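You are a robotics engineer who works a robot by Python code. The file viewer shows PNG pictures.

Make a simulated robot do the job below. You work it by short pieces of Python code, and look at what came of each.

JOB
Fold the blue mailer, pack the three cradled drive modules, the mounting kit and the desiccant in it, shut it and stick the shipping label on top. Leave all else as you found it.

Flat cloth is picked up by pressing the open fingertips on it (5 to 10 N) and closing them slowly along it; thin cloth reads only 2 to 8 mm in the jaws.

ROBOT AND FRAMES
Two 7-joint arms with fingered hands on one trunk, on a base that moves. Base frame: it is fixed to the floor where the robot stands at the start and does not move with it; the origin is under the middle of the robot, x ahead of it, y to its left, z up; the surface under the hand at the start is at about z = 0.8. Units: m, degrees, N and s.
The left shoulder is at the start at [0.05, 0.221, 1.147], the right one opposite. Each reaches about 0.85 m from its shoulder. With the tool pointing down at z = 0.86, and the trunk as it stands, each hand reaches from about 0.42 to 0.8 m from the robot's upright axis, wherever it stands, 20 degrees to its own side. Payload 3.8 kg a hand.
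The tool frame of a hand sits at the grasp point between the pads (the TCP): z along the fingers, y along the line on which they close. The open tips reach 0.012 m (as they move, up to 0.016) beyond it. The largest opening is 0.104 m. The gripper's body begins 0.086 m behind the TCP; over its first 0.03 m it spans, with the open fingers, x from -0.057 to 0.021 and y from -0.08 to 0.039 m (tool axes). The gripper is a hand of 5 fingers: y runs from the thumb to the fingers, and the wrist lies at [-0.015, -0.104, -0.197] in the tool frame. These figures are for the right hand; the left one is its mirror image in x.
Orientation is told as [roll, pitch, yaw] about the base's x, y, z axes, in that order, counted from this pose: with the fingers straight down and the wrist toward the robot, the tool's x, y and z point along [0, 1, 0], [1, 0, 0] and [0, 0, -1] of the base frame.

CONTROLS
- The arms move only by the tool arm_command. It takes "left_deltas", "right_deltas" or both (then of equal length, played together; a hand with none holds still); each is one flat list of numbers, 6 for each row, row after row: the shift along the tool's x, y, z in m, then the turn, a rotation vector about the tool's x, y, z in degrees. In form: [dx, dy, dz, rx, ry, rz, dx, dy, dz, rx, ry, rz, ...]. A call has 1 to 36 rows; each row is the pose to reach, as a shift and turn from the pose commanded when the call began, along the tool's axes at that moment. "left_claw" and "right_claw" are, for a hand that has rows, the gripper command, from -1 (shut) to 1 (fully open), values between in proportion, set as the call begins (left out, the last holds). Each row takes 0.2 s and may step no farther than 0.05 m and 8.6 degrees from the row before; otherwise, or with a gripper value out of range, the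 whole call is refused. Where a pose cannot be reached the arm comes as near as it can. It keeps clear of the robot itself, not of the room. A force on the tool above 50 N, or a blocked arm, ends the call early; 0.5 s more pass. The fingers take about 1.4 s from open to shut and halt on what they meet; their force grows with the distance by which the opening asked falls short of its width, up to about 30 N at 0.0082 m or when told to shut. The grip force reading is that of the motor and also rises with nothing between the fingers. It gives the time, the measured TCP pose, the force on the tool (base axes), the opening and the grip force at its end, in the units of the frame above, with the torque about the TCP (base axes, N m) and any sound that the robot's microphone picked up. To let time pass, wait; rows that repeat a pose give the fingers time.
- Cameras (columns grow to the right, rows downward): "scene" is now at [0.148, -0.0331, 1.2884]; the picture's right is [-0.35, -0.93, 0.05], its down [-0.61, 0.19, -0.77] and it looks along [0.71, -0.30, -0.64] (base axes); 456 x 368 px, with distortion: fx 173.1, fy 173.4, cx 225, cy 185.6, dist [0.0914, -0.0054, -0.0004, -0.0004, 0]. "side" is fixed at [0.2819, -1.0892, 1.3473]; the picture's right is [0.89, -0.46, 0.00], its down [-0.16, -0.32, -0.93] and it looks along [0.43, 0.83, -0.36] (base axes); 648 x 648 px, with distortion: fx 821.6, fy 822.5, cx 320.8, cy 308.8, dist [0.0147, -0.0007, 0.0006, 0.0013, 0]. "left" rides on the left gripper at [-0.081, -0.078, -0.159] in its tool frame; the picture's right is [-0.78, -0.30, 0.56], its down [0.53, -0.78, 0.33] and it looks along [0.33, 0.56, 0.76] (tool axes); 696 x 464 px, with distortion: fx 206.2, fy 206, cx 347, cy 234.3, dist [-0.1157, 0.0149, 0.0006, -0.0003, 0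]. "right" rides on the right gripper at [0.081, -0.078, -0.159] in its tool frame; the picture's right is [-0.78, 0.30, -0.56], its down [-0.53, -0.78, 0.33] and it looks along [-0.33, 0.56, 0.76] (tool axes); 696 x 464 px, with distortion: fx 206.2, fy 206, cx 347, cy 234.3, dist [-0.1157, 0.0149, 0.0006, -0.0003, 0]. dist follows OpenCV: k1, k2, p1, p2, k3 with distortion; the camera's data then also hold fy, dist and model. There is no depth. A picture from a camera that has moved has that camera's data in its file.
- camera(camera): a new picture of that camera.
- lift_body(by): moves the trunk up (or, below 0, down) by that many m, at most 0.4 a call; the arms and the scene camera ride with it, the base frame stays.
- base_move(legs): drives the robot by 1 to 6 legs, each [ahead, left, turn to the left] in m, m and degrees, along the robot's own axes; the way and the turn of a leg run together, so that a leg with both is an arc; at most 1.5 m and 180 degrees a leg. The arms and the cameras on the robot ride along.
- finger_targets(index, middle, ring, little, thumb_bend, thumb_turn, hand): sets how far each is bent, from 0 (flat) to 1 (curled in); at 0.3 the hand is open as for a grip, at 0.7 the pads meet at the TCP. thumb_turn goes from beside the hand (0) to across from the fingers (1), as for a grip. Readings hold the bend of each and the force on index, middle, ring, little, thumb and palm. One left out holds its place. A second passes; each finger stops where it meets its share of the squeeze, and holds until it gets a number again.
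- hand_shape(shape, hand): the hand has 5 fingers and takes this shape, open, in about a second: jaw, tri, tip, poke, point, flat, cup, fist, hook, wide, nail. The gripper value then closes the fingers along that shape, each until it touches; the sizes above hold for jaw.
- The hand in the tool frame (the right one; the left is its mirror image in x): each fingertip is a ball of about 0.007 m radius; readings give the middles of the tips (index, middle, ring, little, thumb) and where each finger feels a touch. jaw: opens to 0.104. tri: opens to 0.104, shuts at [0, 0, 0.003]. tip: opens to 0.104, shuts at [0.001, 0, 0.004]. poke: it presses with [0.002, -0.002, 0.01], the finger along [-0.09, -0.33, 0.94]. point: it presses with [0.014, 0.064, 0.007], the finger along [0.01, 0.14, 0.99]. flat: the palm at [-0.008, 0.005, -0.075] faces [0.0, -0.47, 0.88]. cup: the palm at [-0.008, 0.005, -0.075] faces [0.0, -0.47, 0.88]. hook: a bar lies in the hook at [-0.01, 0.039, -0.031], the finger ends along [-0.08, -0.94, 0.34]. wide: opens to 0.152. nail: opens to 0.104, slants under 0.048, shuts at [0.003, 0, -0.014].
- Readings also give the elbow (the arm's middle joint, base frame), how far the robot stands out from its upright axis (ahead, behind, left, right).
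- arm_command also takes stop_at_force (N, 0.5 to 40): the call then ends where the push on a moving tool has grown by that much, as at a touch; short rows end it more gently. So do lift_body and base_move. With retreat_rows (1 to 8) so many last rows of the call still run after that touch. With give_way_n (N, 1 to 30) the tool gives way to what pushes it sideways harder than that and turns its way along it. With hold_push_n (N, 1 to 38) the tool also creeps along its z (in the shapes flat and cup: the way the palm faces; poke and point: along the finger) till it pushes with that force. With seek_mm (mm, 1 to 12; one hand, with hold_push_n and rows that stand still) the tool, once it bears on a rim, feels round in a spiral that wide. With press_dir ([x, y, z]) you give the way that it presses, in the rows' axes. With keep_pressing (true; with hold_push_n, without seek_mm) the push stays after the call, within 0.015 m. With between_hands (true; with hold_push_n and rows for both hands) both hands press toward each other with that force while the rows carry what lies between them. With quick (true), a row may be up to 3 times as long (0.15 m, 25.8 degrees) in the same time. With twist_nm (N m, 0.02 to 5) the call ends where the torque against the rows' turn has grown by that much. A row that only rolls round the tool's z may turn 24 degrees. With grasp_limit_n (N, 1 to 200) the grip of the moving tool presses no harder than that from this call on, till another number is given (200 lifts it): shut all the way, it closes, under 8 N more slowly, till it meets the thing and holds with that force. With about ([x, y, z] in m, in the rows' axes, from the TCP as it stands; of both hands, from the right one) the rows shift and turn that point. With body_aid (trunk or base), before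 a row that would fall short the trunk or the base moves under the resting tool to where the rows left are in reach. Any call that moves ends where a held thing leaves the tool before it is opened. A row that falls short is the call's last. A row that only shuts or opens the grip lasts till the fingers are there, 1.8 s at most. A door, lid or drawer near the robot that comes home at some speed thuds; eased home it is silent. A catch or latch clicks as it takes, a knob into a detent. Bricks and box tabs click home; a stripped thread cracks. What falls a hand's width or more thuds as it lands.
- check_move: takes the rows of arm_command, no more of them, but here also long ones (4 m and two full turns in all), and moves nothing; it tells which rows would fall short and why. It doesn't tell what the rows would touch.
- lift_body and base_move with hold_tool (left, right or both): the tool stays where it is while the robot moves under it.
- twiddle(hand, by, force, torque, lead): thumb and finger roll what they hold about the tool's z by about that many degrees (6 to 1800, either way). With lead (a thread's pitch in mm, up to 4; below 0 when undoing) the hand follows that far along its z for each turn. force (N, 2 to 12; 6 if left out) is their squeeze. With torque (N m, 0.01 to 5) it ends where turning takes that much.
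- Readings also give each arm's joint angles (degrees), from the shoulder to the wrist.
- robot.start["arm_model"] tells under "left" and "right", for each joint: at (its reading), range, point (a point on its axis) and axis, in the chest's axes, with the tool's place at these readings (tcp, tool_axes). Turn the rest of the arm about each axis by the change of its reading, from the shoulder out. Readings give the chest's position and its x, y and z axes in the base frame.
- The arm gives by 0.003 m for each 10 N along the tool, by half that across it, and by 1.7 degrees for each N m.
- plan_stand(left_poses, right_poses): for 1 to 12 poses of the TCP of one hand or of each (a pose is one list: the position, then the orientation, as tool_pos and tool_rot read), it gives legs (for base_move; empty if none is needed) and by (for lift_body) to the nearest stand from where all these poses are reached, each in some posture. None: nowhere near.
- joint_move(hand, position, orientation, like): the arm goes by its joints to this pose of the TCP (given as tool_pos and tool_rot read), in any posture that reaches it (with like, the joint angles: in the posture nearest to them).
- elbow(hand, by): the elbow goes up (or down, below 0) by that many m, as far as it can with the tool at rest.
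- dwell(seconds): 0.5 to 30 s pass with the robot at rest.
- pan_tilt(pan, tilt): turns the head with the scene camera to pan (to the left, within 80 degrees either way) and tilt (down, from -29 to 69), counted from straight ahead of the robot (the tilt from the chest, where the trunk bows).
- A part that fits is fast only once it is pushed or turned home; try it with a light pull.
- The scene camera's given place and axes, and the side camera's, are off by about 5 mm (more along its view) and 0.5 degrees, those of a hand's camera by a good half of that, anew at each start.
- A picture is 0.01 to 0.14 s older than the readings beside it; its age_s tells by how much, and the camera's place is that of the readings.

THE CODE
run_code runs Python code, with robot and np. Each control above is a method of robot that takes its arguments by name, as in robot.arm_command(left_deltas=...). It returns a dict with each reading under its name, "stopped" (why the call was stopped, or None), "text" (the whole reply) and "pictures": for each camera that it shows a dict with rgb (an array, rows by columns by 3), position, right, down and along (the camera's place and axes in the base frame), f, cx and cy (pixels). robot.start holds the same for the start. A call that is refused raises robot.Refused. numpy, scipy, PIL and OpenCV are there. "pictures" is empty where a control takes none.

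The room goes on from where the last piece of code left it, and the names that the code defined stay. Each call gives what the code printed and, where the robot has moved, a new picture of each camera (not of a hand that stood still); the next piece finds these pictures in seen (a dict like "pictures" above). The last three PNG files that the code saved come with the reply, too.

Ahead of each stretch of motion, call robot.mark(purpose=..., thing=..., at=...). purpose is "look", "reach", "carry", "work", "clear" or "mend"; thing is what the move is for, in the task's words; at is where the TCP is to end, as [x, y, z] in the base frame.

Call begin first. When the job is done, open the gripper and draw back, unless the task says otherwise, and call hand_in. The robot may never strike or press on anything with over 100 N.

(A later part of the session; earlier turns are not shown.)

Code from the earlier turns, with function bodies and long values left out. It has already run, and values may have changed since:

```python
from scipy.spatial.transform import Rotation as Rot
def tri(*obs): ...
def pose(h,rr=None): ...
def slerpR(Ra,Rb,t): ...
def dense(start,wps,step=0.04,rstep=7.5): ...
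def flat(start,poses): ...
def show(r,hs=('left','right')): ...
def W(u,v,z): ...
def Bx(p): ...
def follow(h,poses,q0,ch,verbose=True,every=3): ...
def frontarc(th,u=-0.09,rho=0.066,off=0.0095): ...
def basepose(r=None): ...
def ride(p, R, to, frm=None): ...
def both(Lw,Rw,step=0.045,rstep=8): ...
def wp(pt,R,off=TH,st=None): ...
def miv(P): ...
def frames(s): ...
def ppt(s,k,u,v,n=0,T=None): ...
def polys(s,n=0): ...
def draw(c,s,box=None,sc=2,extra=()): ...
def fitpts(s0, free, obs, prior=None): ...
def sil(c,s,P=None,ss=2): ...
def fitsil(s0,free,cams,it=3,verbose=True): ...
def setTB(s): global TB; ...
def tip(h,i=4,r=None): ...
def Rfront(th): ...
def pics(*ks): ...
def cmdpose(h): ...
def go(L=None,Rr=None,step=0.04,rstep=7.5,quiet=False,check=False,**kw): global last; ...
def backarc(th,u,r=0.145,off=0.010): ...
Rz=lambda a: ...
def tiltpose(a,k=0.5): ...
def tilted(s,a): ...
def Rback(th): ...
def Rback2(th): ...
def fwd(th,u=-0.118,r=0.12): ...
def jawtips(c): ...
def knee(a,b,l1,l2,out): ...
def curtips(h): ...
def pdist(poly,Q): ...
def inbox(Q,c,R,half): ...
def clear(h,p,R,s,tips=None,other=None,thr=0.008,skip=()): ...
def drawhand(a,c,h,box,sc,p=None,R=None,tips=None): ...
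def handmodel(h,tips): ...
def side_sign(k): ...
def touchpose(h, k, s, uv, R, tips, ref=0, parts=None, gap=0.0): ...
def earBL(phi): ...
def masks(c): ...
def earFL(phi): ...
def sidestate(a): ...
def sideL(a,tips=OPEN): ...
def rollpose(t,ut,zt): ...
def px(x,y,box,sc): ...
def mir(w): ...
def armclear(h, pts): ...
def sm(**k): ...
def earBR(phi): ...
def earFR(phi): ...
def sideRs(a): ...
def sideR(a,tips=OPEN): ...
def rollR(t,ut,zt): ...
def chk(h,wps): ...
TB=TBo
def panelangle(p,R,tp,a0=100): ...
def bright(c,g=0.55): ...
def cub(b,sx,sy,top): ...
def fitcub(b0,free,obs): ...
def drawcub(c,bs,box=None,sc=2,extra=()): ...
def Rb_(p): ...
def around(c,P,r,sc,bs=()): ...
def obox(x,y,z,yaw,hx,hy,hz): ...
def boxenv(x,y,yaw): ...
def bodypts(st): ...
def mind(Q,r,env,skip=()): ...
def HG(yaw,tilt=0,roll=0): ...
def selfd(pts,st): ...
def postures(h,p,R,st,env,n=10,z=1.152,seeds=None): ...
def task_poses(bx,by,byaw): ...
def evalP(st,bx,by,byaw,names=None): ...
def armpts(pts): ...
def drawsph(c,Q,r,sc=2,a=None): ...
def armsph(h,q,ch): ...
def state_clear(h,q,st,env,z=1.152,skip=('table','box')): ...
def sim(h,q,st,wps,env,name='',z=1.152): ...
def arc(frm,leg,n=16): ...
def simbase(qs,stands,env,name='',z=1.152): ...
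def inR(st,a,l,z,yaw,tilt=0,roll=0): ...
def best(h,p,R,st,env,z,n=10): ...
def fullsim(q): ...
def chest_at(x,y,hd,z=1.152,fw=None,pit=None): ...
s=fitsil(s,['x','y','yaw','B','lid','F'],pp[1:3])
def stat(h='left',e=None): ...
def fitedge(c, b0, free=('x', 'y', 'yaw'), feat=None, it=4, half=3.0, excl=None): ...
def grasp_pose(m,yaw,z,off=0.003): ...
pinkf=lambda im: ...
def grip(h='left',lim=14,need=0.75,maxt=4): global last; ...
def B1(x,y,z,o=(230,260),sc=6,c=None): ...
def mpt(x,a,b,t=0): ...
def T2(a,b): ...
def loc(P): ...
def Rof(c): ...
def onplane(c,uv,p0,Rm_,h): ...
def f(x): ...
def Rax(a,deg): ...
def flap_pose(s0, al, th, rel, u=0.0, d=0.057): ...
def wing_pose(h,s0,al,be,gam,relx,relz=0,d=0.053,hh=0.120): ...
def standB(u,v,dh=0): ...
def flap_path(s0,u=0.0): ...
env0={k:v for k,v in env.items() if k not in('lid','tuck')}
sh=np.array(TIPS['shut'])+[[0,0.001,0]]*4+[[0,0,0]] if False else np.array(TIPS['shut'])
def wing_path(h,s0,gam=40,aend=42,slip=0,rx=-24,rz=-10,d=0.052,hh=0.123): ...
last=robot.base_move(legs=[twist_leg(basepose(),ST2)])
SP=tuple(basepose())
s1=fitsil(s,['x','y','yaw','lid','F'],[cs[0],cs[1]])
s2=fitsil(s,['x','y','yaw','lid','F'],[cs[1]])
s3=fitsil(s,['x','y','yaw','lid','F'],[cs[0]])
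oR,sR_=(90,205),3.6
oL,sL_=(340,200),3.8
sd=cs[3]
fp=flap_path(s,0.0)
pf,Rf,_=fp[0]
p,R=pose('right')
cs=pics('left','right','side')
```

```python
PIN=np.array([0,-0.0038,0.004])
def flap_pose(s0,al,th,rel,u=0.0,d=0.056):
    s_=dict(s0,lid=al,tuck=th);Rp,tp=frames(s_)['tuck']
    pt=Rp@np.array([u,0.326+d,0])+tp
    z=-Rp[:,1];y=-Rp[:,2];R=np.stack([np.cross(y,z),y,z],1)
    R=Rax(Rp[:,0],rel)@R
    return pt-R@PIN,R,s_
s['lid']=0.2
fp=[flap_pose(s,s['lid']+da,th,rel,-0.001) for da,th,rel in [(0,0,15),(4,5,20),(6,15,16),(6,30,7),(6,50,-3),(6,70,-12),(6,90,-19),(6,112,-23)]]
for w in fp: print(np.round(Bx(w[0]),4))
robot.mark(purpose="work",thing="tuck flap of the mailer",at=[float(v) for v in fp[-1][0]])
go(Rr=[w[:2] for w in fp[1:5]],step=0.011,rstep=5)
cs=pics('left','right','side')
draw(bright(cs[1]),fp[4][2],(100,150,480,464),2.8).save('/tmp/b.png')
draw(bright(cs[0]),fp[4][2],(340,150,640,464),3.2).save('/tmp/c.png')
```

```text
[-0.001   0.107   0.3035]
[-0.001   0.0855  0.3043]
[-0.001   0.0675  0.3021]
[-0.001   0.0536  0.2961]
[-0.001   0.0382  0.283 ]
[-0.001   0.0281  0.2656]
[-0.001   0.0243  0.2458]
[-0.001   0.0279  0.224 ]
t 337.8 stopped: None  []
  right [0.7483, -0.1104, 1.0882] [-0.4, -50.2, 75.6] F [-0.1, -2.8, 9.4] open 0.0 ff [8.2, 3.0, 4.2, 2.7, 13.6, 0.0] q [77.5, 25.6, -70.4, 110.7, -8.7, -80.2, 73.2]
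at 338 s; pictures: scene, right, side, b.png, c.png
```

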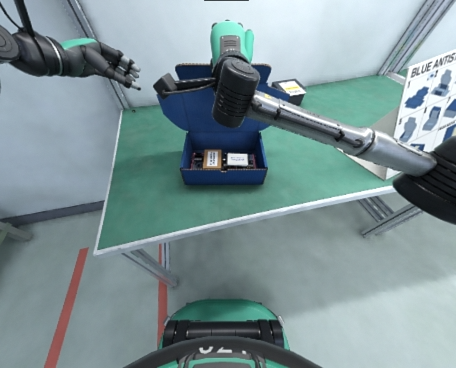

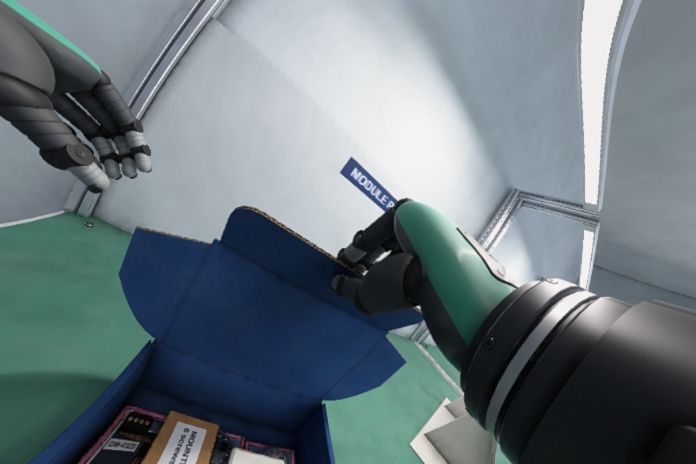

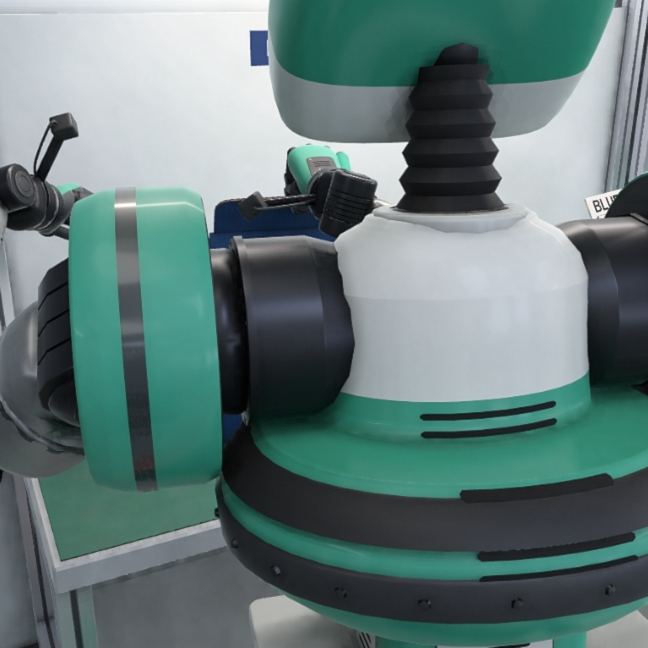

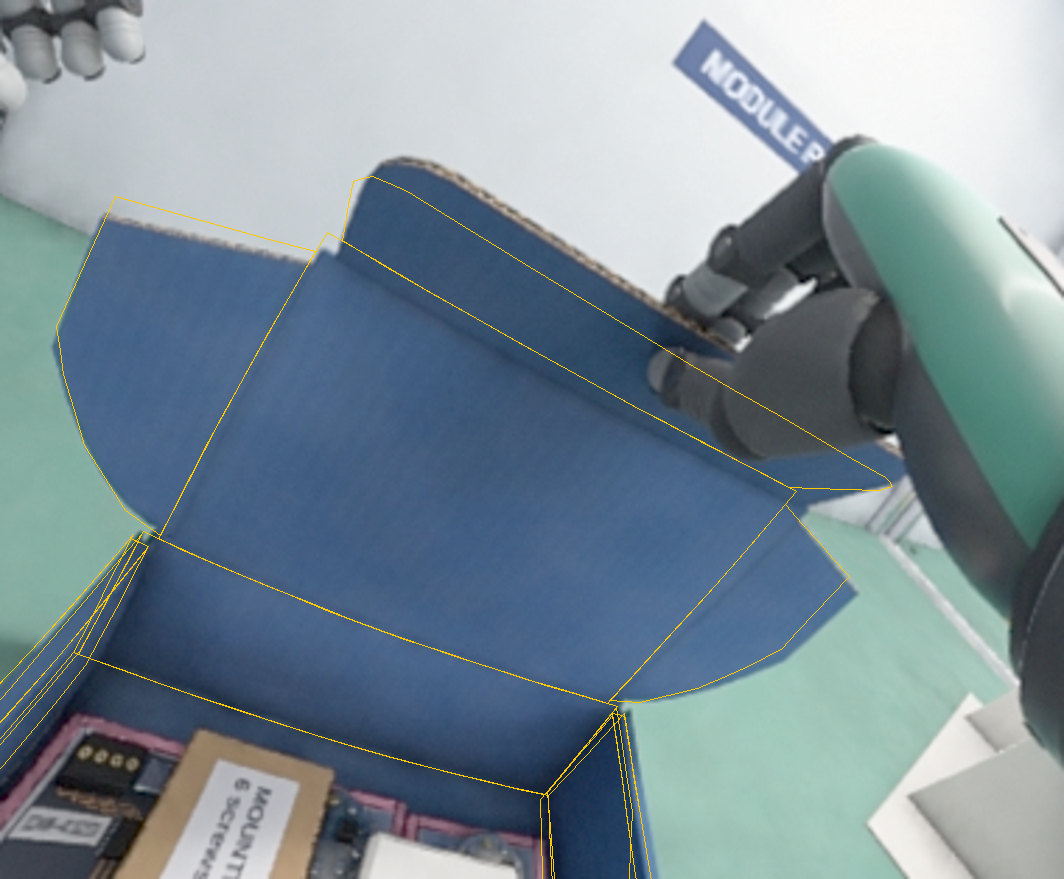

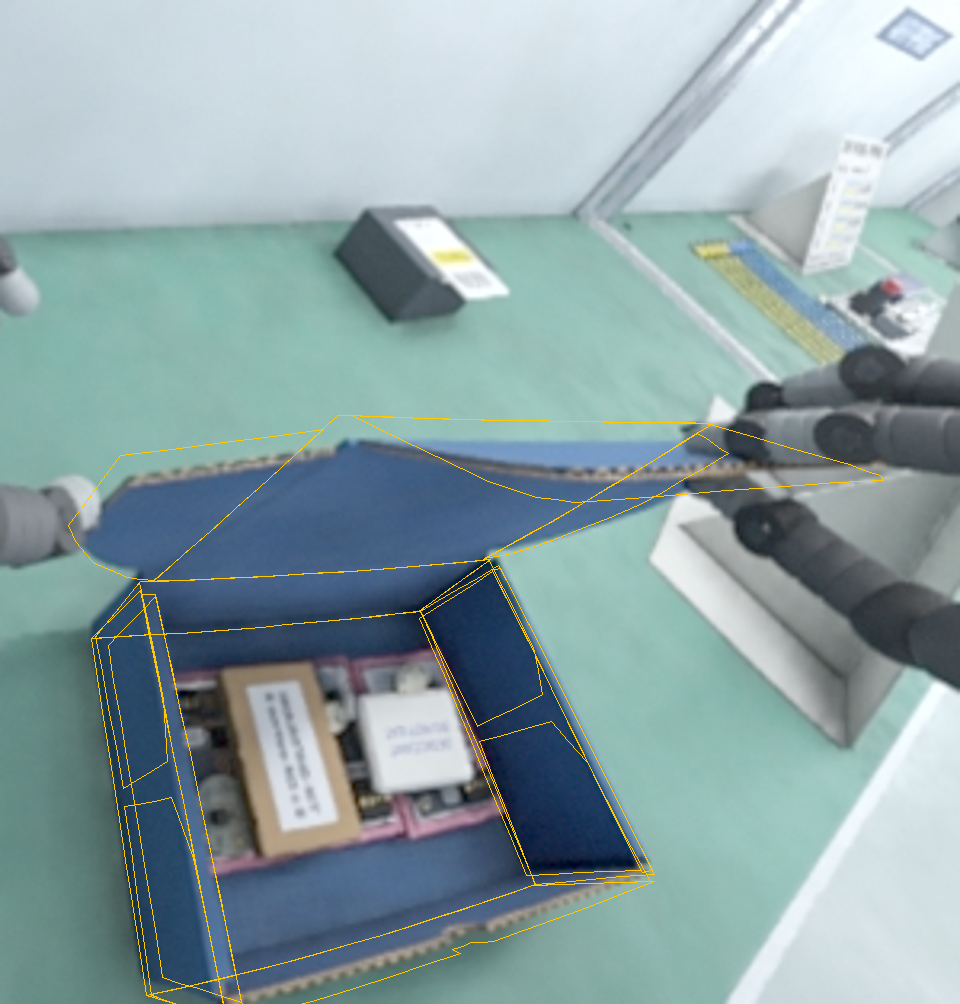

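```python
fp2=[flap_pose(s,s['lid']+da,th,rel,-0.001) for da,th,rel in [(5,65,-10),(5,80,-17),(5,98,-22),(5,116,-26)]]
go(Rr=[w[:2] for w in fp2],step=0.011,rstep=5);stat('right',env0)
p,R=pose('right');print(np.round(Bx(p+R@PIN),4),last['right_touch'])
cs=pics('left','right','side')
s1=fitsil(dict(fp2[-1][2],tuck=108),['x','y','yaw','lid','tuck'],[cs[0],cs[1]])
draw(bright(cs[1]),s1,(60,130,480,464),2.6).save('/tmp/b.png')
draw(bright(cs[0]),s1,(340,150,640,464),3.2).save('/tmp/c.png')
```

```text
t 340.2 stopped: None  []
  right [0.7458, -0.1212, 1.0216] [163.7, -88.4, -88.2] F [1.4, -1.1, 7.8] open 0.0 ff [12.1, 6.0, 3.4, 0.1, 13.8, 0.0] q [66.0, 23.0, -90.5, 91.5, -72.1, -83.0, 111.4]
  elbow [0.9621, -0.511, 0.9931] arm 0.028 box wr hand 0.227 legL cam chest z 1.15
[-0.0003  0.0314  0.2179] [[0.0062, 0.0005, 0.0061], [-0.0137, 0.0023, 0.0083], [-0.0289, 0.0002, 0.0036], None, [0.0, -0.0058, -0.0032]]
{'x': 0.7418, 'y': -0.1474, 'yaw': -14.6, 'lid': 6.3, 'tuck': 113.2} 19.42
at 340 s; pictures: scene, right, side, b.png, c.png
```

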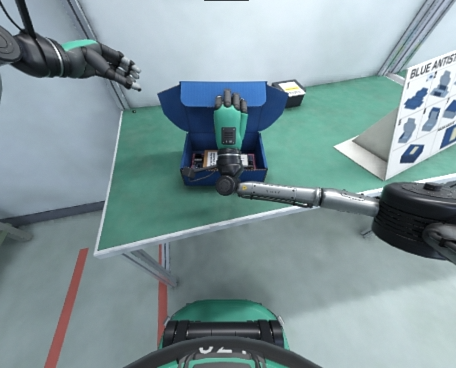

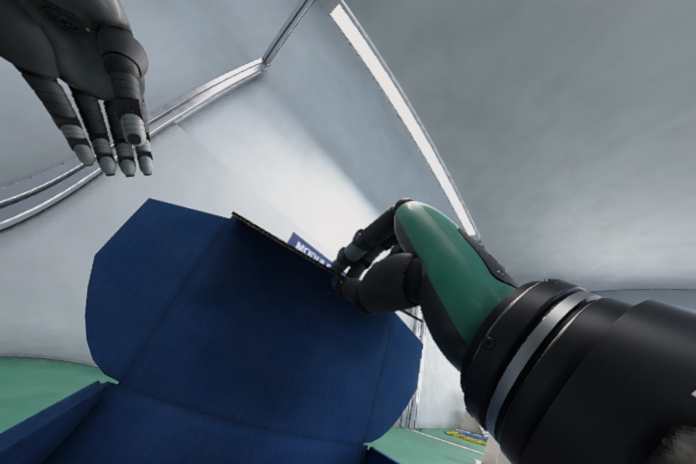

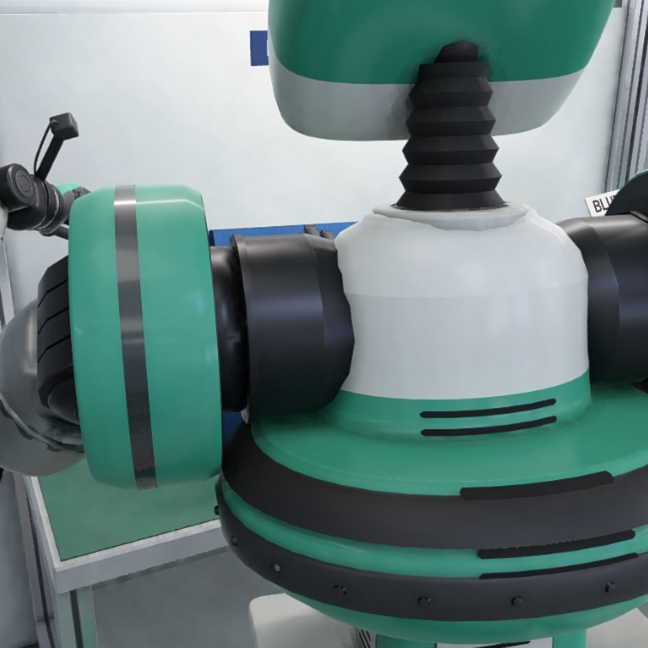

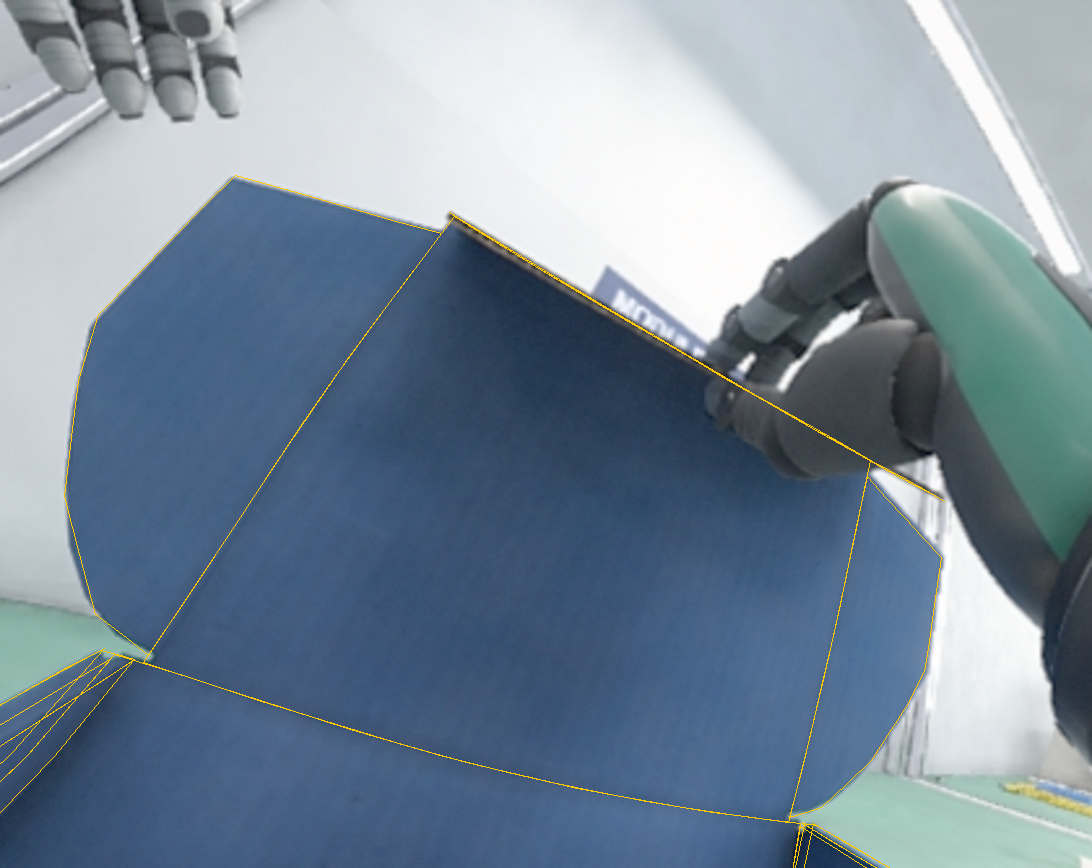

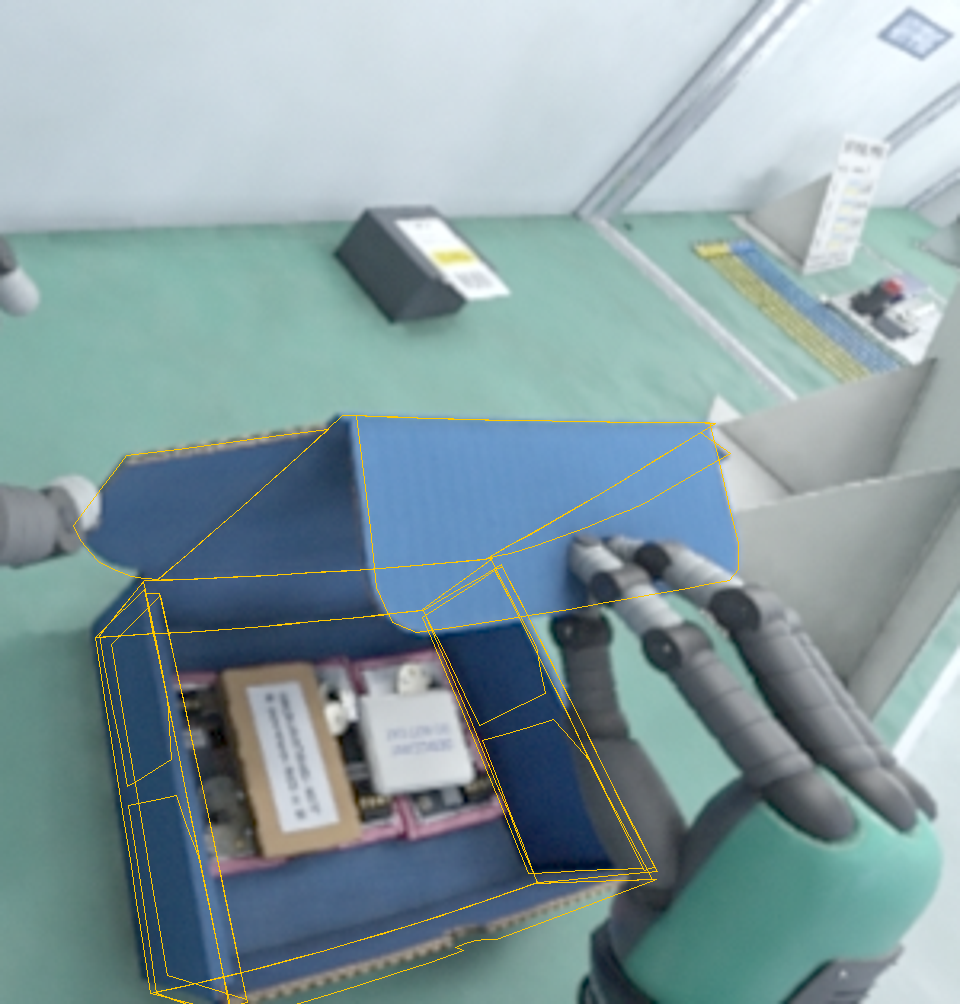

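```python
s['x'],s['y']=0.741,-0.1475;setTB(s)
fb=[flap_pose(s,s['lid']+da,th,rel,-0.001) for da,th,rel in [(5,104,-24),(4,88,-17),(2,72,-8)]]
pe,Re,se=fb[-1];fd=frames(se)['tuck'][0][:,1]
s['tuck']=70
wpR=wing_path('right',s,38,44,8);pR,RR,_=wpR[0]
w1=[(w[0],w[1],0.006) for w in fb]+[(pe+fd*0.045,Re,0.02)]
w2=[(W(0.16,-0.02,0.29),slerpR(Re,RR,0.55)),(W(0.235,0.045,0.26),slerpR(Re,RR,0.9)),(pR-RR[:,2]*0.06,RR,0.03)]
for p_,R_ in dense((w1[-1][0],w1[-1][1]),w2,0.015,5): 
    o=clear('right',p_,R_,s,tips=jawtips(0),thr=0.015)
    if o: print(np.round(Bx(p_),3),o)
qr=np.array(last['right_joint angles'],float);sim('right',qr,SP,w1+w2,env0,'R');print(chk('right',w1+w2))
robot.mark(purpose="clear",thing="tuck flap of the mailer",at=[float(v) for v in w1[-1][0]])
go(Rr=w1,right_claw=-0.05)
c1=pics('left','right')
robot.mark(purpose="reach",thing="right wing of the mailer's lid",at=[float(v) for v in pR])
go(Rr=w2,step=0.045,rstep=8);stat('right',env0)
cs=pics('left','right','scene')
s1=fitsil(s,['x','y','yaw','lid','tuck'],[cs[0],cs[1]])
draw(bright(cs[1]),s1,(60,150,400,464),3).save('/tmp/b.png')
draw(bright(cs[0]),s1,(340,150,640,464),3.2).save('/tmp/c.png')
```

```text
R [72, 62, -58, 92, 86, -33, 51] elb [ 1.09 -0.63  1.09] err 0.0 dq 10 jm 11 (0.035, 'box', 'wr') (0.114, 'card', 'palm')
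every row is in reach
right fingertips at the last pose, as now bent (base frame): [[0.967, -0.114, 1.039], [0.979, -0.117, 1.026], [0.99, -0.124, 1.014], [1.007, -0.131, 1.011], [0.965, -0.128, 1.033]]
t 343.2 stopped: None  []
  right [0.7397, -0.1459, 1.0791] [0.0, -61.1, 75.0] F [0.3, -0.1, 0.4] open 0.0497 ff [0.0, 0.0, 0.1, 0.1, 0.1, 0.1] q [72.2, 28.3, -75.8, 117.8, -26.8, -82.7, 79.5]
t 345.9 stopped: None  []
  right [0.9718, -0.1228, 1.0398] [52.4, -7.4, 61.8] F [-0.2, -0.4, 1.0] open 0.0497 ff [0.0, 0.0, 0.0, 0.1, 0.0, 0.1] q [71.5, 60.6, -55.8, 91.1, 86.0, -34.7, 49.8]
  elbow [1.0892, -0.6303, 1.081] arm 0.115 card wr hand 0.117 card palm chest z 1.1471
{'x': 0.7432, 'y': -0.146, 'yaw': -15.2, 'lid': 1.7, 'tuck': 73.8} 36.71
at 346 s; pictures: scene, right, side, b.png, c.png
```

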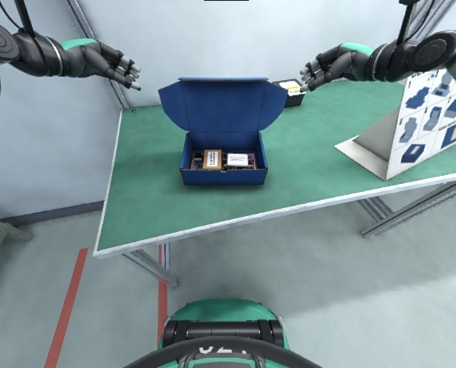

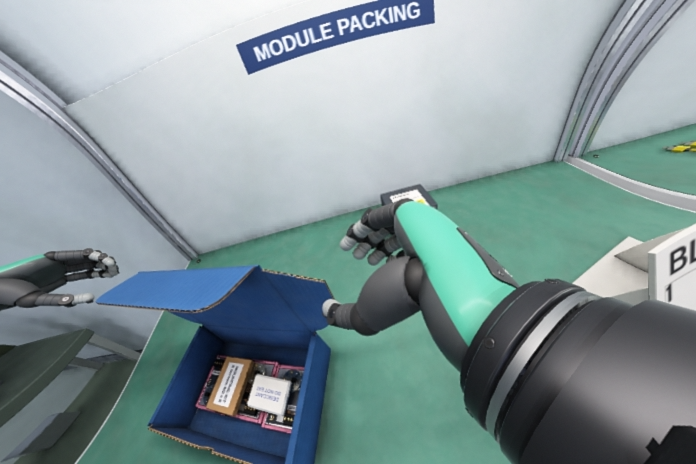

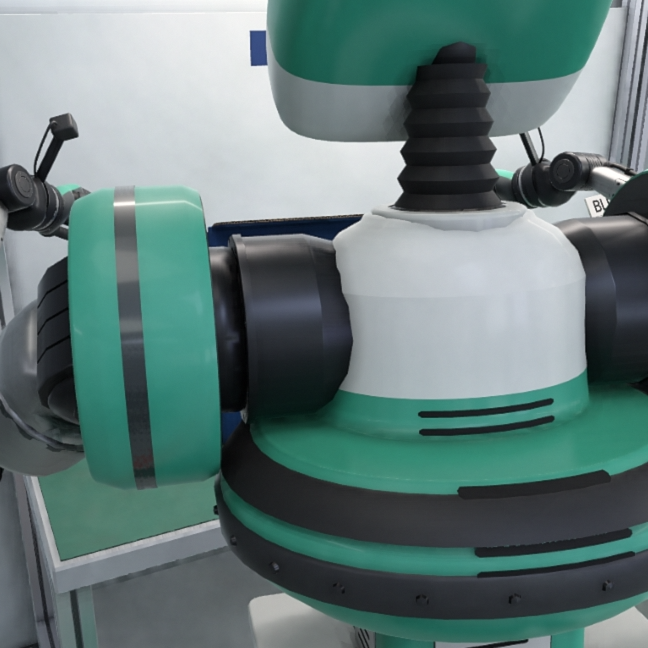

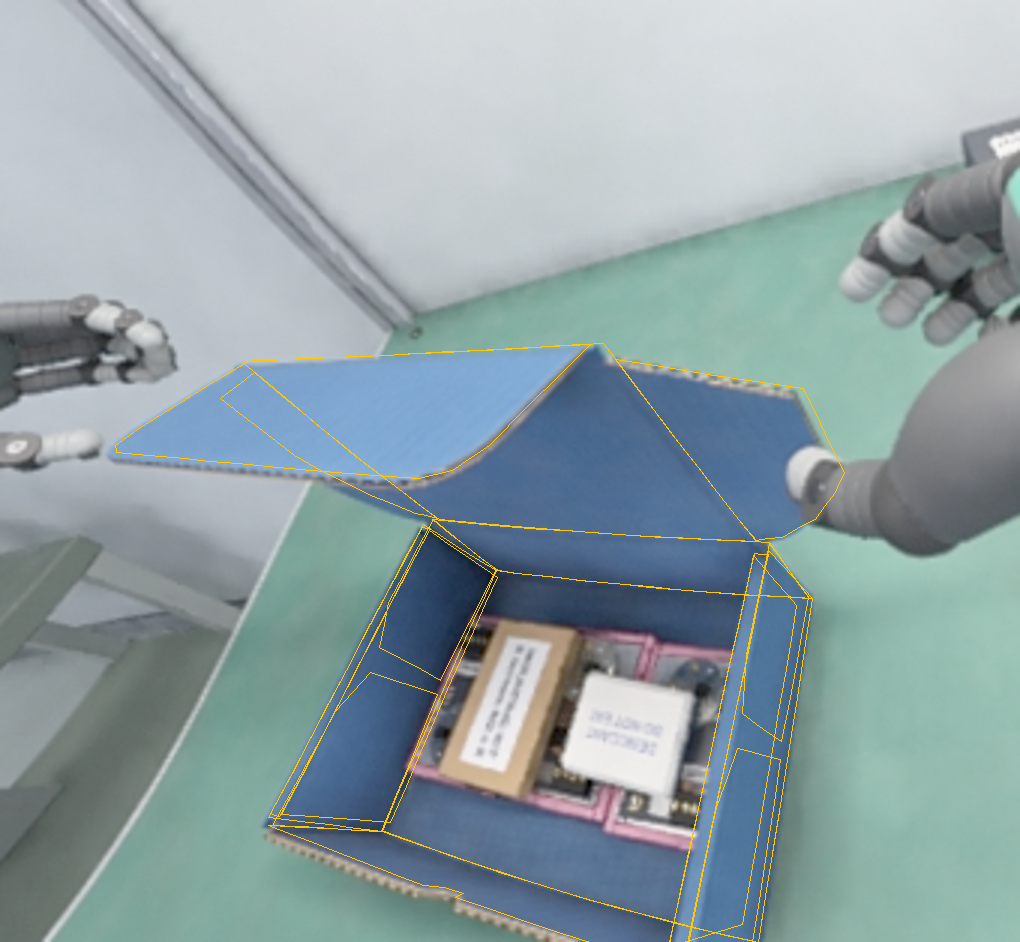

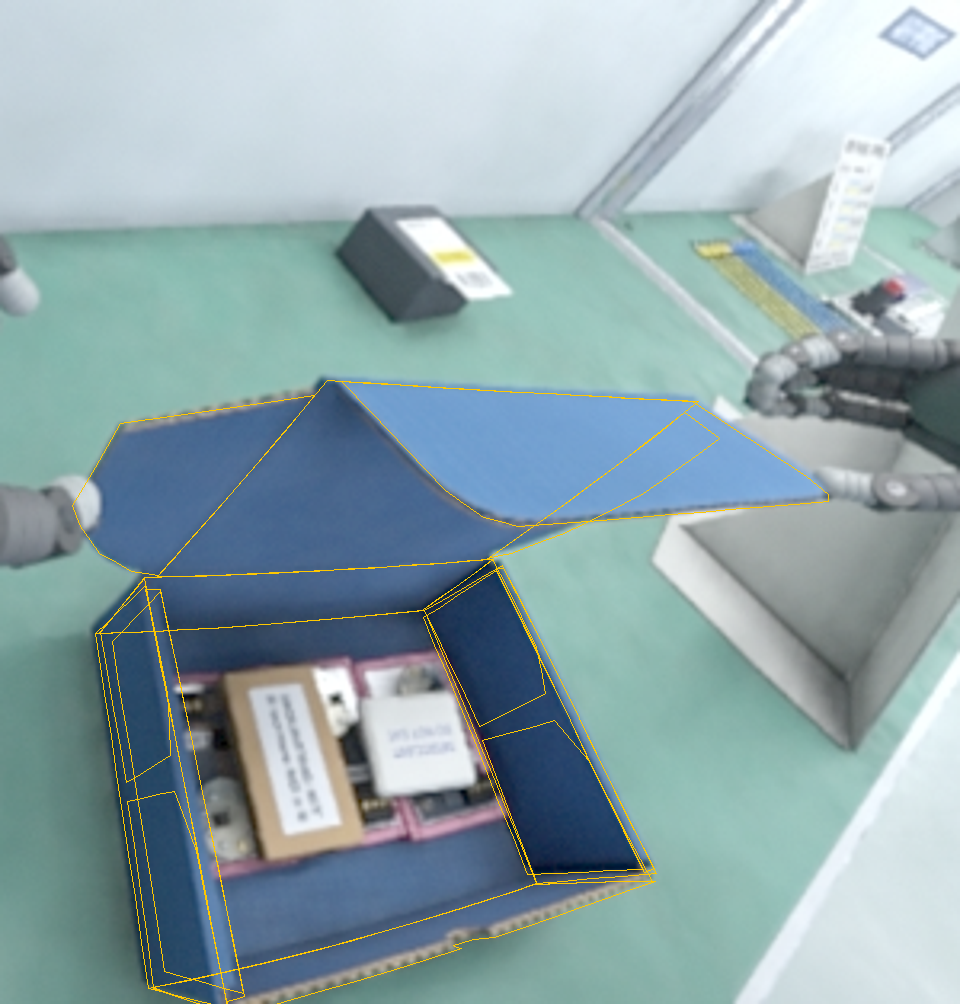

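```python
s.update(x=0.7424,y=-0.1462,yaw=-15.0,lid=1.7,tuck=74);setTB(s)
def wing_pose(h,s0,al,be,gam,relx,relz=0,d=0.053,hh=0.124):
    sg=-1 if h=='left' else 1;k='wL' if h=='left' else 'wR'
    s_=dict(s0,lid=al,wL=be,wR=be);Rp,tp=frames(s_)[k]
    pt=Rp@np.array([sg*(0.118+d),0.161+hh,0])+tp
    g=np.radians(gam);z=-sg*Rp[:,0]*np.cos(g)-Rp[:,1]*np.sin(g);y=-Rp[:,2];x=np.cross(y,z);R=np.stack([x,y,z],1)
    R=R@Rot.from_euler('x',-relx,degrees=True).as_matrix()
    R=R@Rot.from_euler('z',sg*-relz,degrees=True).as_matrix()
    return pt-R@PIN,R,s_
def wing_path(h,s0,gam=36,aend=44,slip=9,rx=-24,rz=-10,bend=99):
    a0=s0['lid'];sq=[(a0,0,18,0,0),(a0+3,6,22,3,0),(a0+2,18,14,3,0),(a0+2,34,4,0,0),(a0+2,52,-7,0.3*rz,0),(a0+3,70,0.65*rx,0.6*rz,0),(a0+4,86,0.9*rx,0.9*rz,0),(a0+7,bend,rx,rz,0),(20,bend,rx,rz,0.33),(32,bend,rx,rz,0.66),(aend,bend,rx,rz,1)]
    return [wing_pose(h,s0,al,be,gam+slip*t,rx_,rz_) for al,be,rx_,rz_,t in sq]
wpL=wing_path('left',s);wpR=wing_path('right',s)
print('lag check',np.round(TB[:3,:3].T@wing_pose('left',s,5,96,36,-24,0)[1][:,1],2),np.round(TB[:3,:3].T@wing_pose('left',s,5,96,36,-24,-10)[1][:,1],2))
def chk2(wl,wr):
    return robot.check_move(left_deltas=flat(cmdpose('left'),[w[:2] for w in wl]),right_deltas=flat(cmdpose('right'),[w[:2] for w in wr]))['text']
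print(chk2(wpL,wpR))
for w,w2 in zip(wpL,wpR):
    print(round(w[2]['lid']),w[2]['wL'],np.round(Bx(w[0]),3),'wrist',np.round(Bx(w[0]+w[1]@[0.015,-0.104,-0.197]),3),clear('left',w[0],w[1],w[2],tips=sh,other=(w2[0],w2[1],sh),thr=0.02,skip=('wL','eFL','eBL','iL')))
for h,wpp in(('left',wpL),('right',wpR)):
    q=np.array(last[h+'_joint angles'],float);q=sim(h,q,SP,[w[:2] for w in wpp[:8]],env0,h+' fold');q=sim(h,q,SP,[w[:2] for w in wpp[8:]],env0,h+' swing')
```

```text
lag check [-0.94  0.24 -0.23] [-0.92  0.13 -0.37]
every row is in reach
left fingertips at the last pose, as now bent (base frame): [[0.597, -0.128, 0.934], [0.601, -0.132, 0.918], [0.602, -0.138, 0.902], [0.598, -0.15, 0.888], [0.653, -0.164, 0.949]]
right fingertips at the last pose, as now bent (base frame): [[0.875, -0.202, 0.936], [0.87, -0.203, 0.919], [0.866, -0.207, 0.904], [0.864, -0.22, 0.89], [0.812, -0.204, 0.949]]
2 0 [-0.175  0.097  0.205] wrist [-0.309 -0.06   0.29 ] []
5 6 [-0.175  0.084  0.205] wrist [-0.285 -0.099  0.271] []
4 18 [-0.173  0.075  0.205] wrist [-0.266 -0.11   0.288] []
4 34 [-0.167  0.061  0.205] wrist [-0.235 -0.126  0.305] []
4 52 [-0.156  0.049  0.204] wrist [-0.2   -0.137  0.32 ] []
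5 70 [-0.141  0.037  0.203] wrist [-0.157 -0.149  0.326] []
6 86 [-0.127  0.031  0.202] wrist [-0.114 -0.153  0.328] []
9 99 [-0.114  0.024  0.198] wrist [-0.071 -0.16   0.317] [('tuck', 'thumbB', 20)]
20 99 [-0.114  0.002  0.183] wrist [-0.072 -0.197  0.274] [('tuck', 'thumbB', 17)]
32 99 [-0.114 -0.018  0.163] wrist [-0.073 -0.229  0.222] [('tuck', 'thumbB', 14)]
44 99 [-0.114 -0.033  0.139] wrist [-0.074 -0.251  0.164] [('F', 'littleP', 12), ('sL', 'little', 4), ('pL', 'little', 4), ('tuck', 'thumbB', 11)]
left fold [35, -2, -25, 112, -30, -98, 127] elb [ 0.45 -0.45  0.9 ] err 0.0 dq 6 jm 17 (0.072, 'table', 'elb') (0.251, 'wall', 'middleP')
left swing [8, 9, -33, 120, -54, -65, 158] elb [ 0.36 -0.57  0.86] err 0.0 dq 5 jm 14 (0.078, 'table', 'elb') (0.195, 'legL', 'palm')
right fold [55, 26, -49, 112, 2, -105, 156] elb [ 0.97 -0.53  0.98] err 0.0 dq 14 jm 10 (0.117, 'card', 'wr') (0.128, 'card', 'wrist')
right swing [18, 24, -43, 121, -45, -76, 169] elb [ 0.93 -0.67  0.88] err 0.0 dq 7 jm 3 (0.089, 'box', 'wr') (0.271, 'card', 'indexP')
at 346 s; pictures: scene, side
```

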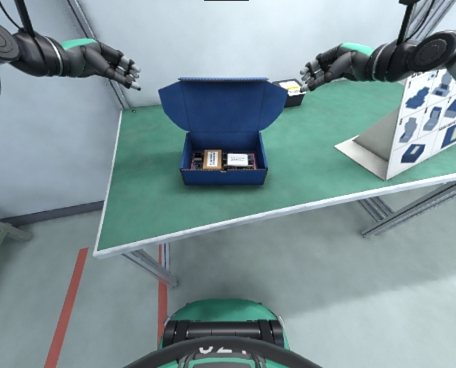

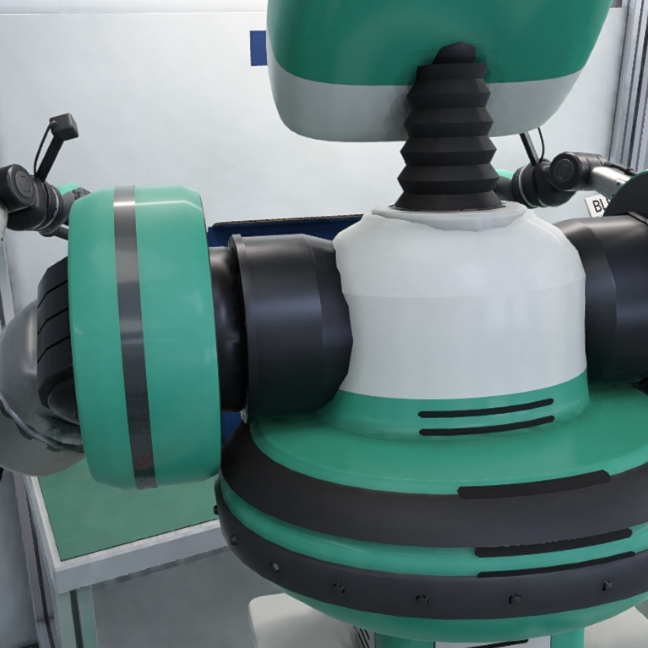

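```python
wpL=wing_path('left',s,rz=7);wpR=wing_path('right',s,rz=7)
print(chk2(wpL,wpR)[:100])
w,w2=wpL[-1],wpR[-1];print(clear('left',w[0],w[1],w[2],tips=sh,other=(w2[0],w2[1],sh),thr=0.02,skip=('wL','eFL','eBL','iL')))
pL,RL,_=wpL[0];pR,RR,_=wpR[0]
robot.mark(purpose="reach",thing="wings of the mailer's lid",at=[float(v) for v in pL])
vv=TB[:3,1]
go(L=[(pL-RL[:,2]*0.03+vv*0.004,RL,0.022),(pL,RL,0.011)],Rr=[(pR-RR[:,2]*0.03+vv*0.004,RR,0.017),(pR,RR,0.011)],left_claw=-0.45,right_claw=-0.2)
cs=pics('left','right')
draw(bright(cs[1]),s,(100,150,440,464),3).save('/tmp/b.png')
draw(bright(cs[0]),s,(260,150,600,464),3).save('/tmp/c.png')
```

```text
every row is in reach
left fingertips at the last pose, as now bent (base frame): [[0.597, -0.128, 0
[('sL', 'little', 9), ('pL', 'little', 9), ('tuck', 'thumbB', 19)]
t 347.3 stopped: None  []
  left [0.5983, -0.0081, 1.0056] [-55.1, -8.1, 89.7] F [-1.0, -0.1, -0.2] open 0.0403 ff [0.0, 0.0, 0.0, 0.1, 0.0, 0.1] q [43.7, 30.0, -12.7, 91.6, 55.8, -53.5, 43.3]
  right [0.936, -0.0974, 1.007] [54.5, -8.4, 59.9] F [0.1, 0.3, 0.0] open 0.0417 ff [0.0, 0.1, 0.1, 0.0, 0.0, 0.0] q [68.9, 54.8, -58.2, 90.2, 73.4, -28.5, 60.2]
at 347 s; pictures: scene, right, left, side, b.png, c.png
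```

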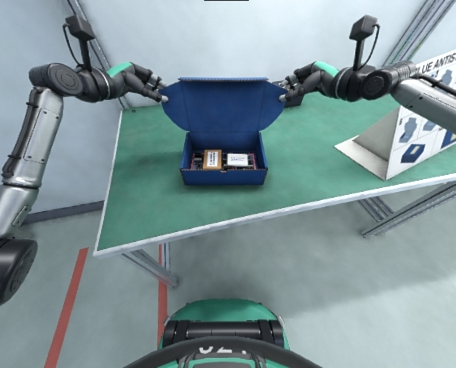

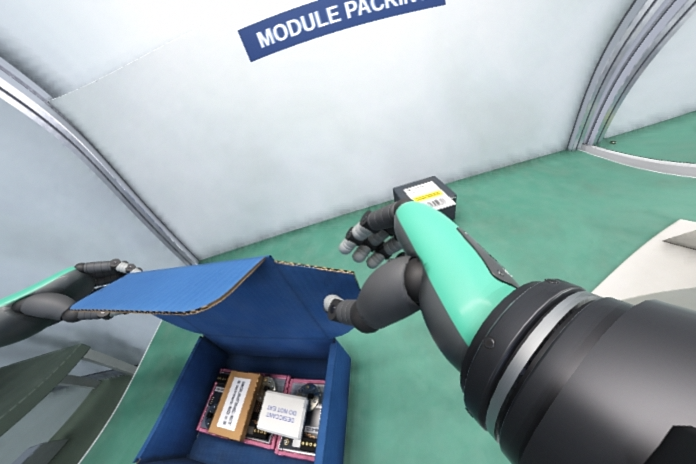

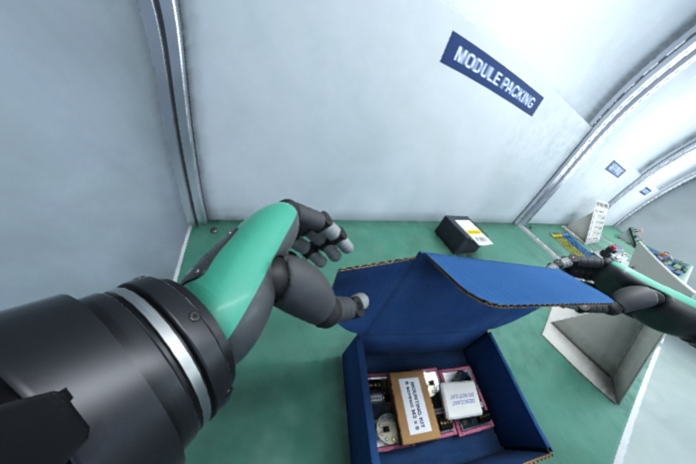

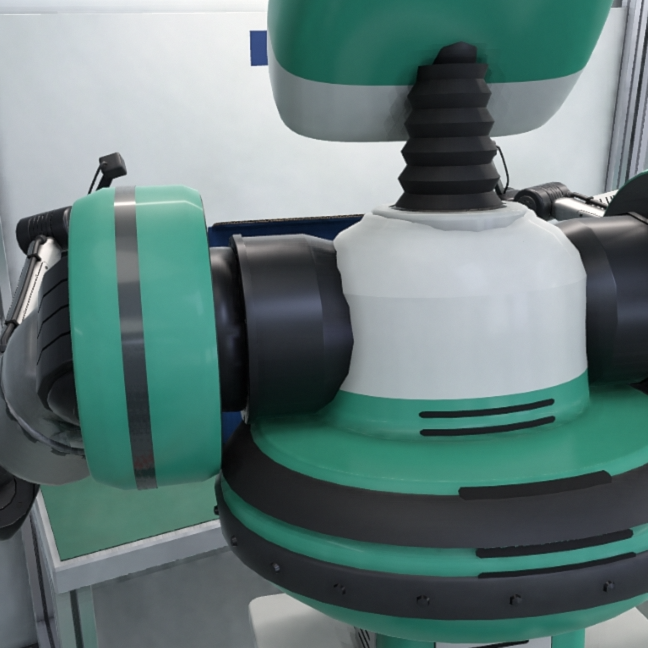

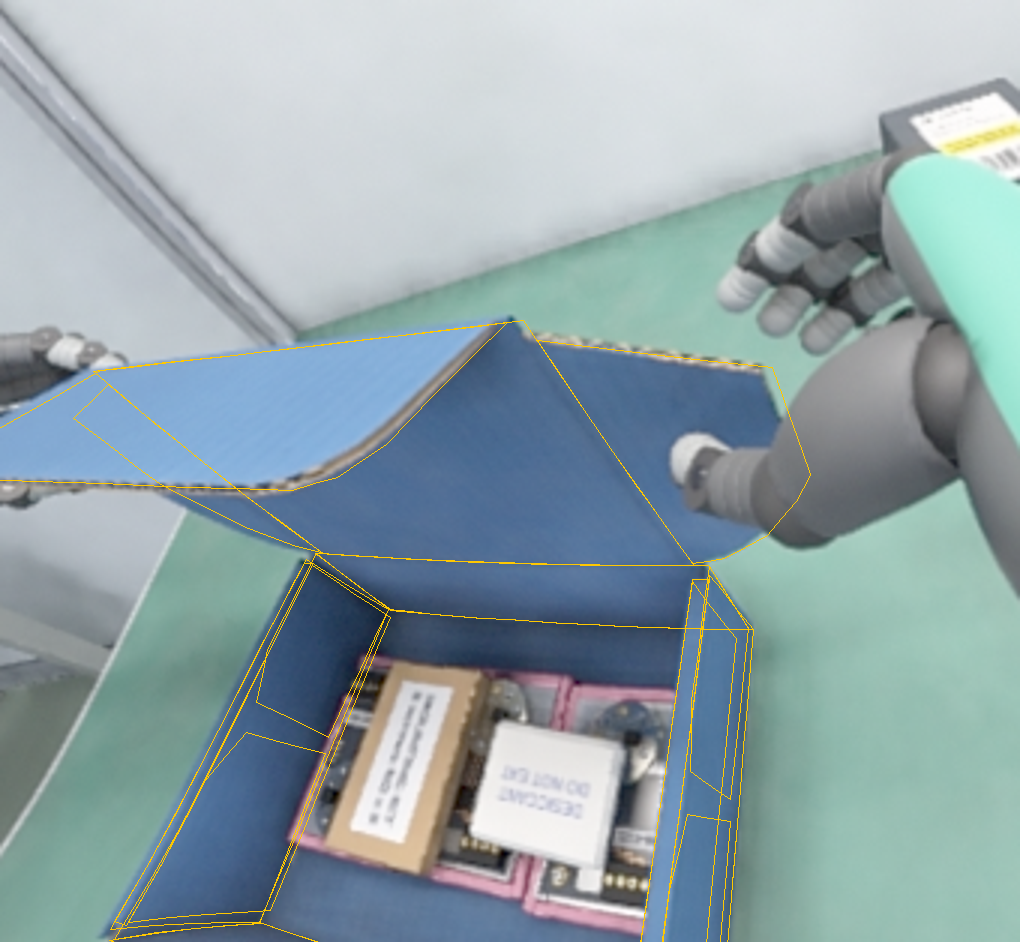

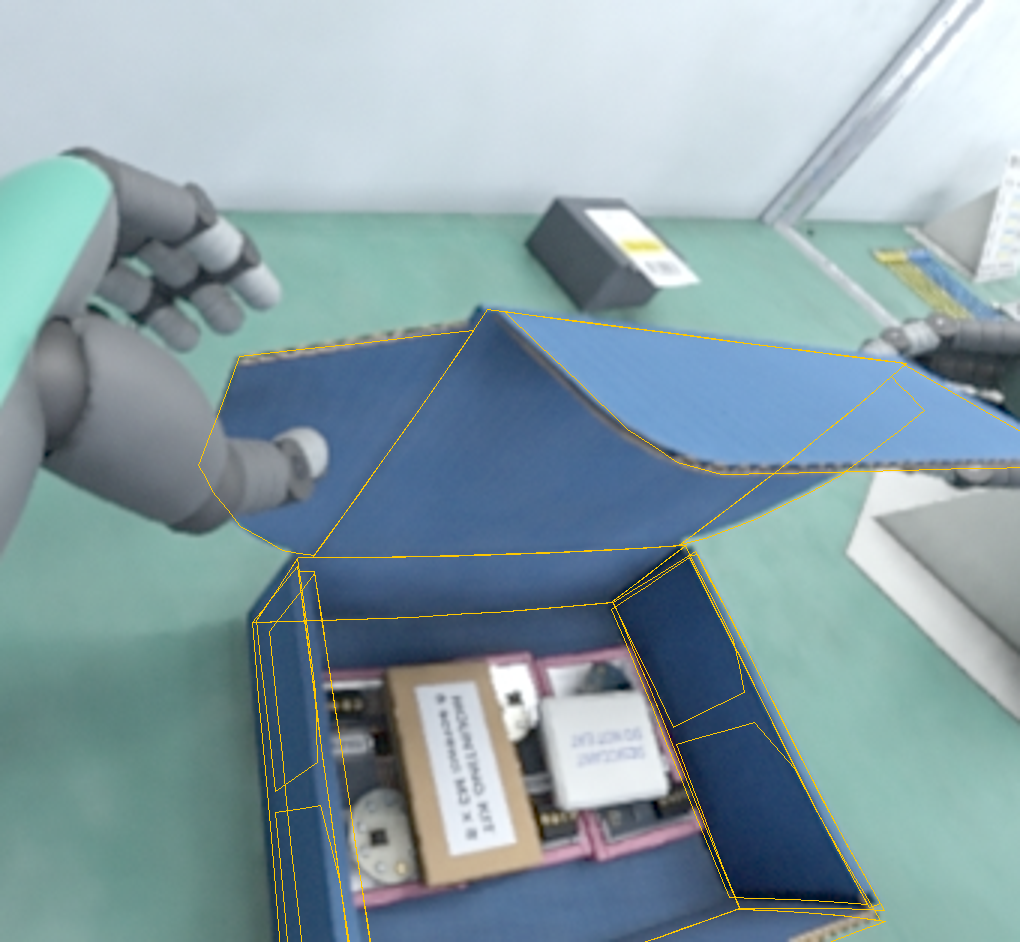

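```python
robot.mark(purpose="reach",thing="wings of the mailer's lid",at=[float(v) for v in pL])
last=robot.arm_command(left_deltas=[0]*6,right_deltas=[0]*6,left_claw=-1,right_claw=-1,grasp_limit_n=15)
t=0
while min(last['left_grip_force'],last['right_grip_force'])<11 and t<3: last=robot.dwell(seconds=0.5);t+=0.5
show(last)
for h in ('left','right'):
    p,R=pose(h);print(h,last[h+'_touch'],[None if t is None else np.round(Bx(p+R@np.array(t)),4).tolist() for t in last[h+'_touch']])
cs=pics('left','right')
draw(bright(cs[1]),s,(180,180,440,400),4).save('/tmp/b.png')
draw(bright(cs[0]),s,(260,180,520,400),4).save('/tmp/c.png')
```

```text
t 349.8 stopped: None  []
  left [0.5977, -0.0072, 1.0051] [-54.8, -8.2, 89.6] F [1.3, 0.8, -0.4] open 0.0001 ff [6.7, 6.1, 2.9, 0.0, 15.0, 0.0] q [43.8, 30.0, -12.8, 91.4, 55.9, -53.4, 43.0]
  right [0.9356, -0.0975, 1.0071] [54.5, -8.4, 60.0] F [-1.2, 0.7, 0.2] open 0.0001 ff [9.7, 2.5, 2.4, 0.0, 13.6, 0.0] q [68.9, 54.8, -58.2, 90.2, 73.4, -28.6, 60.1]
left [[-0.0055, 0.0014, 0.0031], [0.0115, 0.0005, 0.0042], [0.0256, -0.0008, 0.0036], None, [-0.0003, -0.0022, 0.0054]] [[-0.1705, 0.0992, 0.208], [-0.1794, 0.0981, 0.1935], [-0.1878, 0.0962, 0.1822], None, [-0.1709, 0.0963, 0.2019]]
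right [[0.0036, 0.0018, -0.0004], [-0.011, -0.0018, 0.0016], [-0.0238, -0.003, 0.0035], None, [0.0006, -0.0035, 0.0037]] [[0.1726, 0.0988, 0.2105], [0.1788, 0.0954, 0.1971], [0.1847, 0.0944, 0.1855], None, [0.1699, 0.0948, 0.2049]]
at 350 s; pictures: scene, right, left, side, b.png, c.png
```

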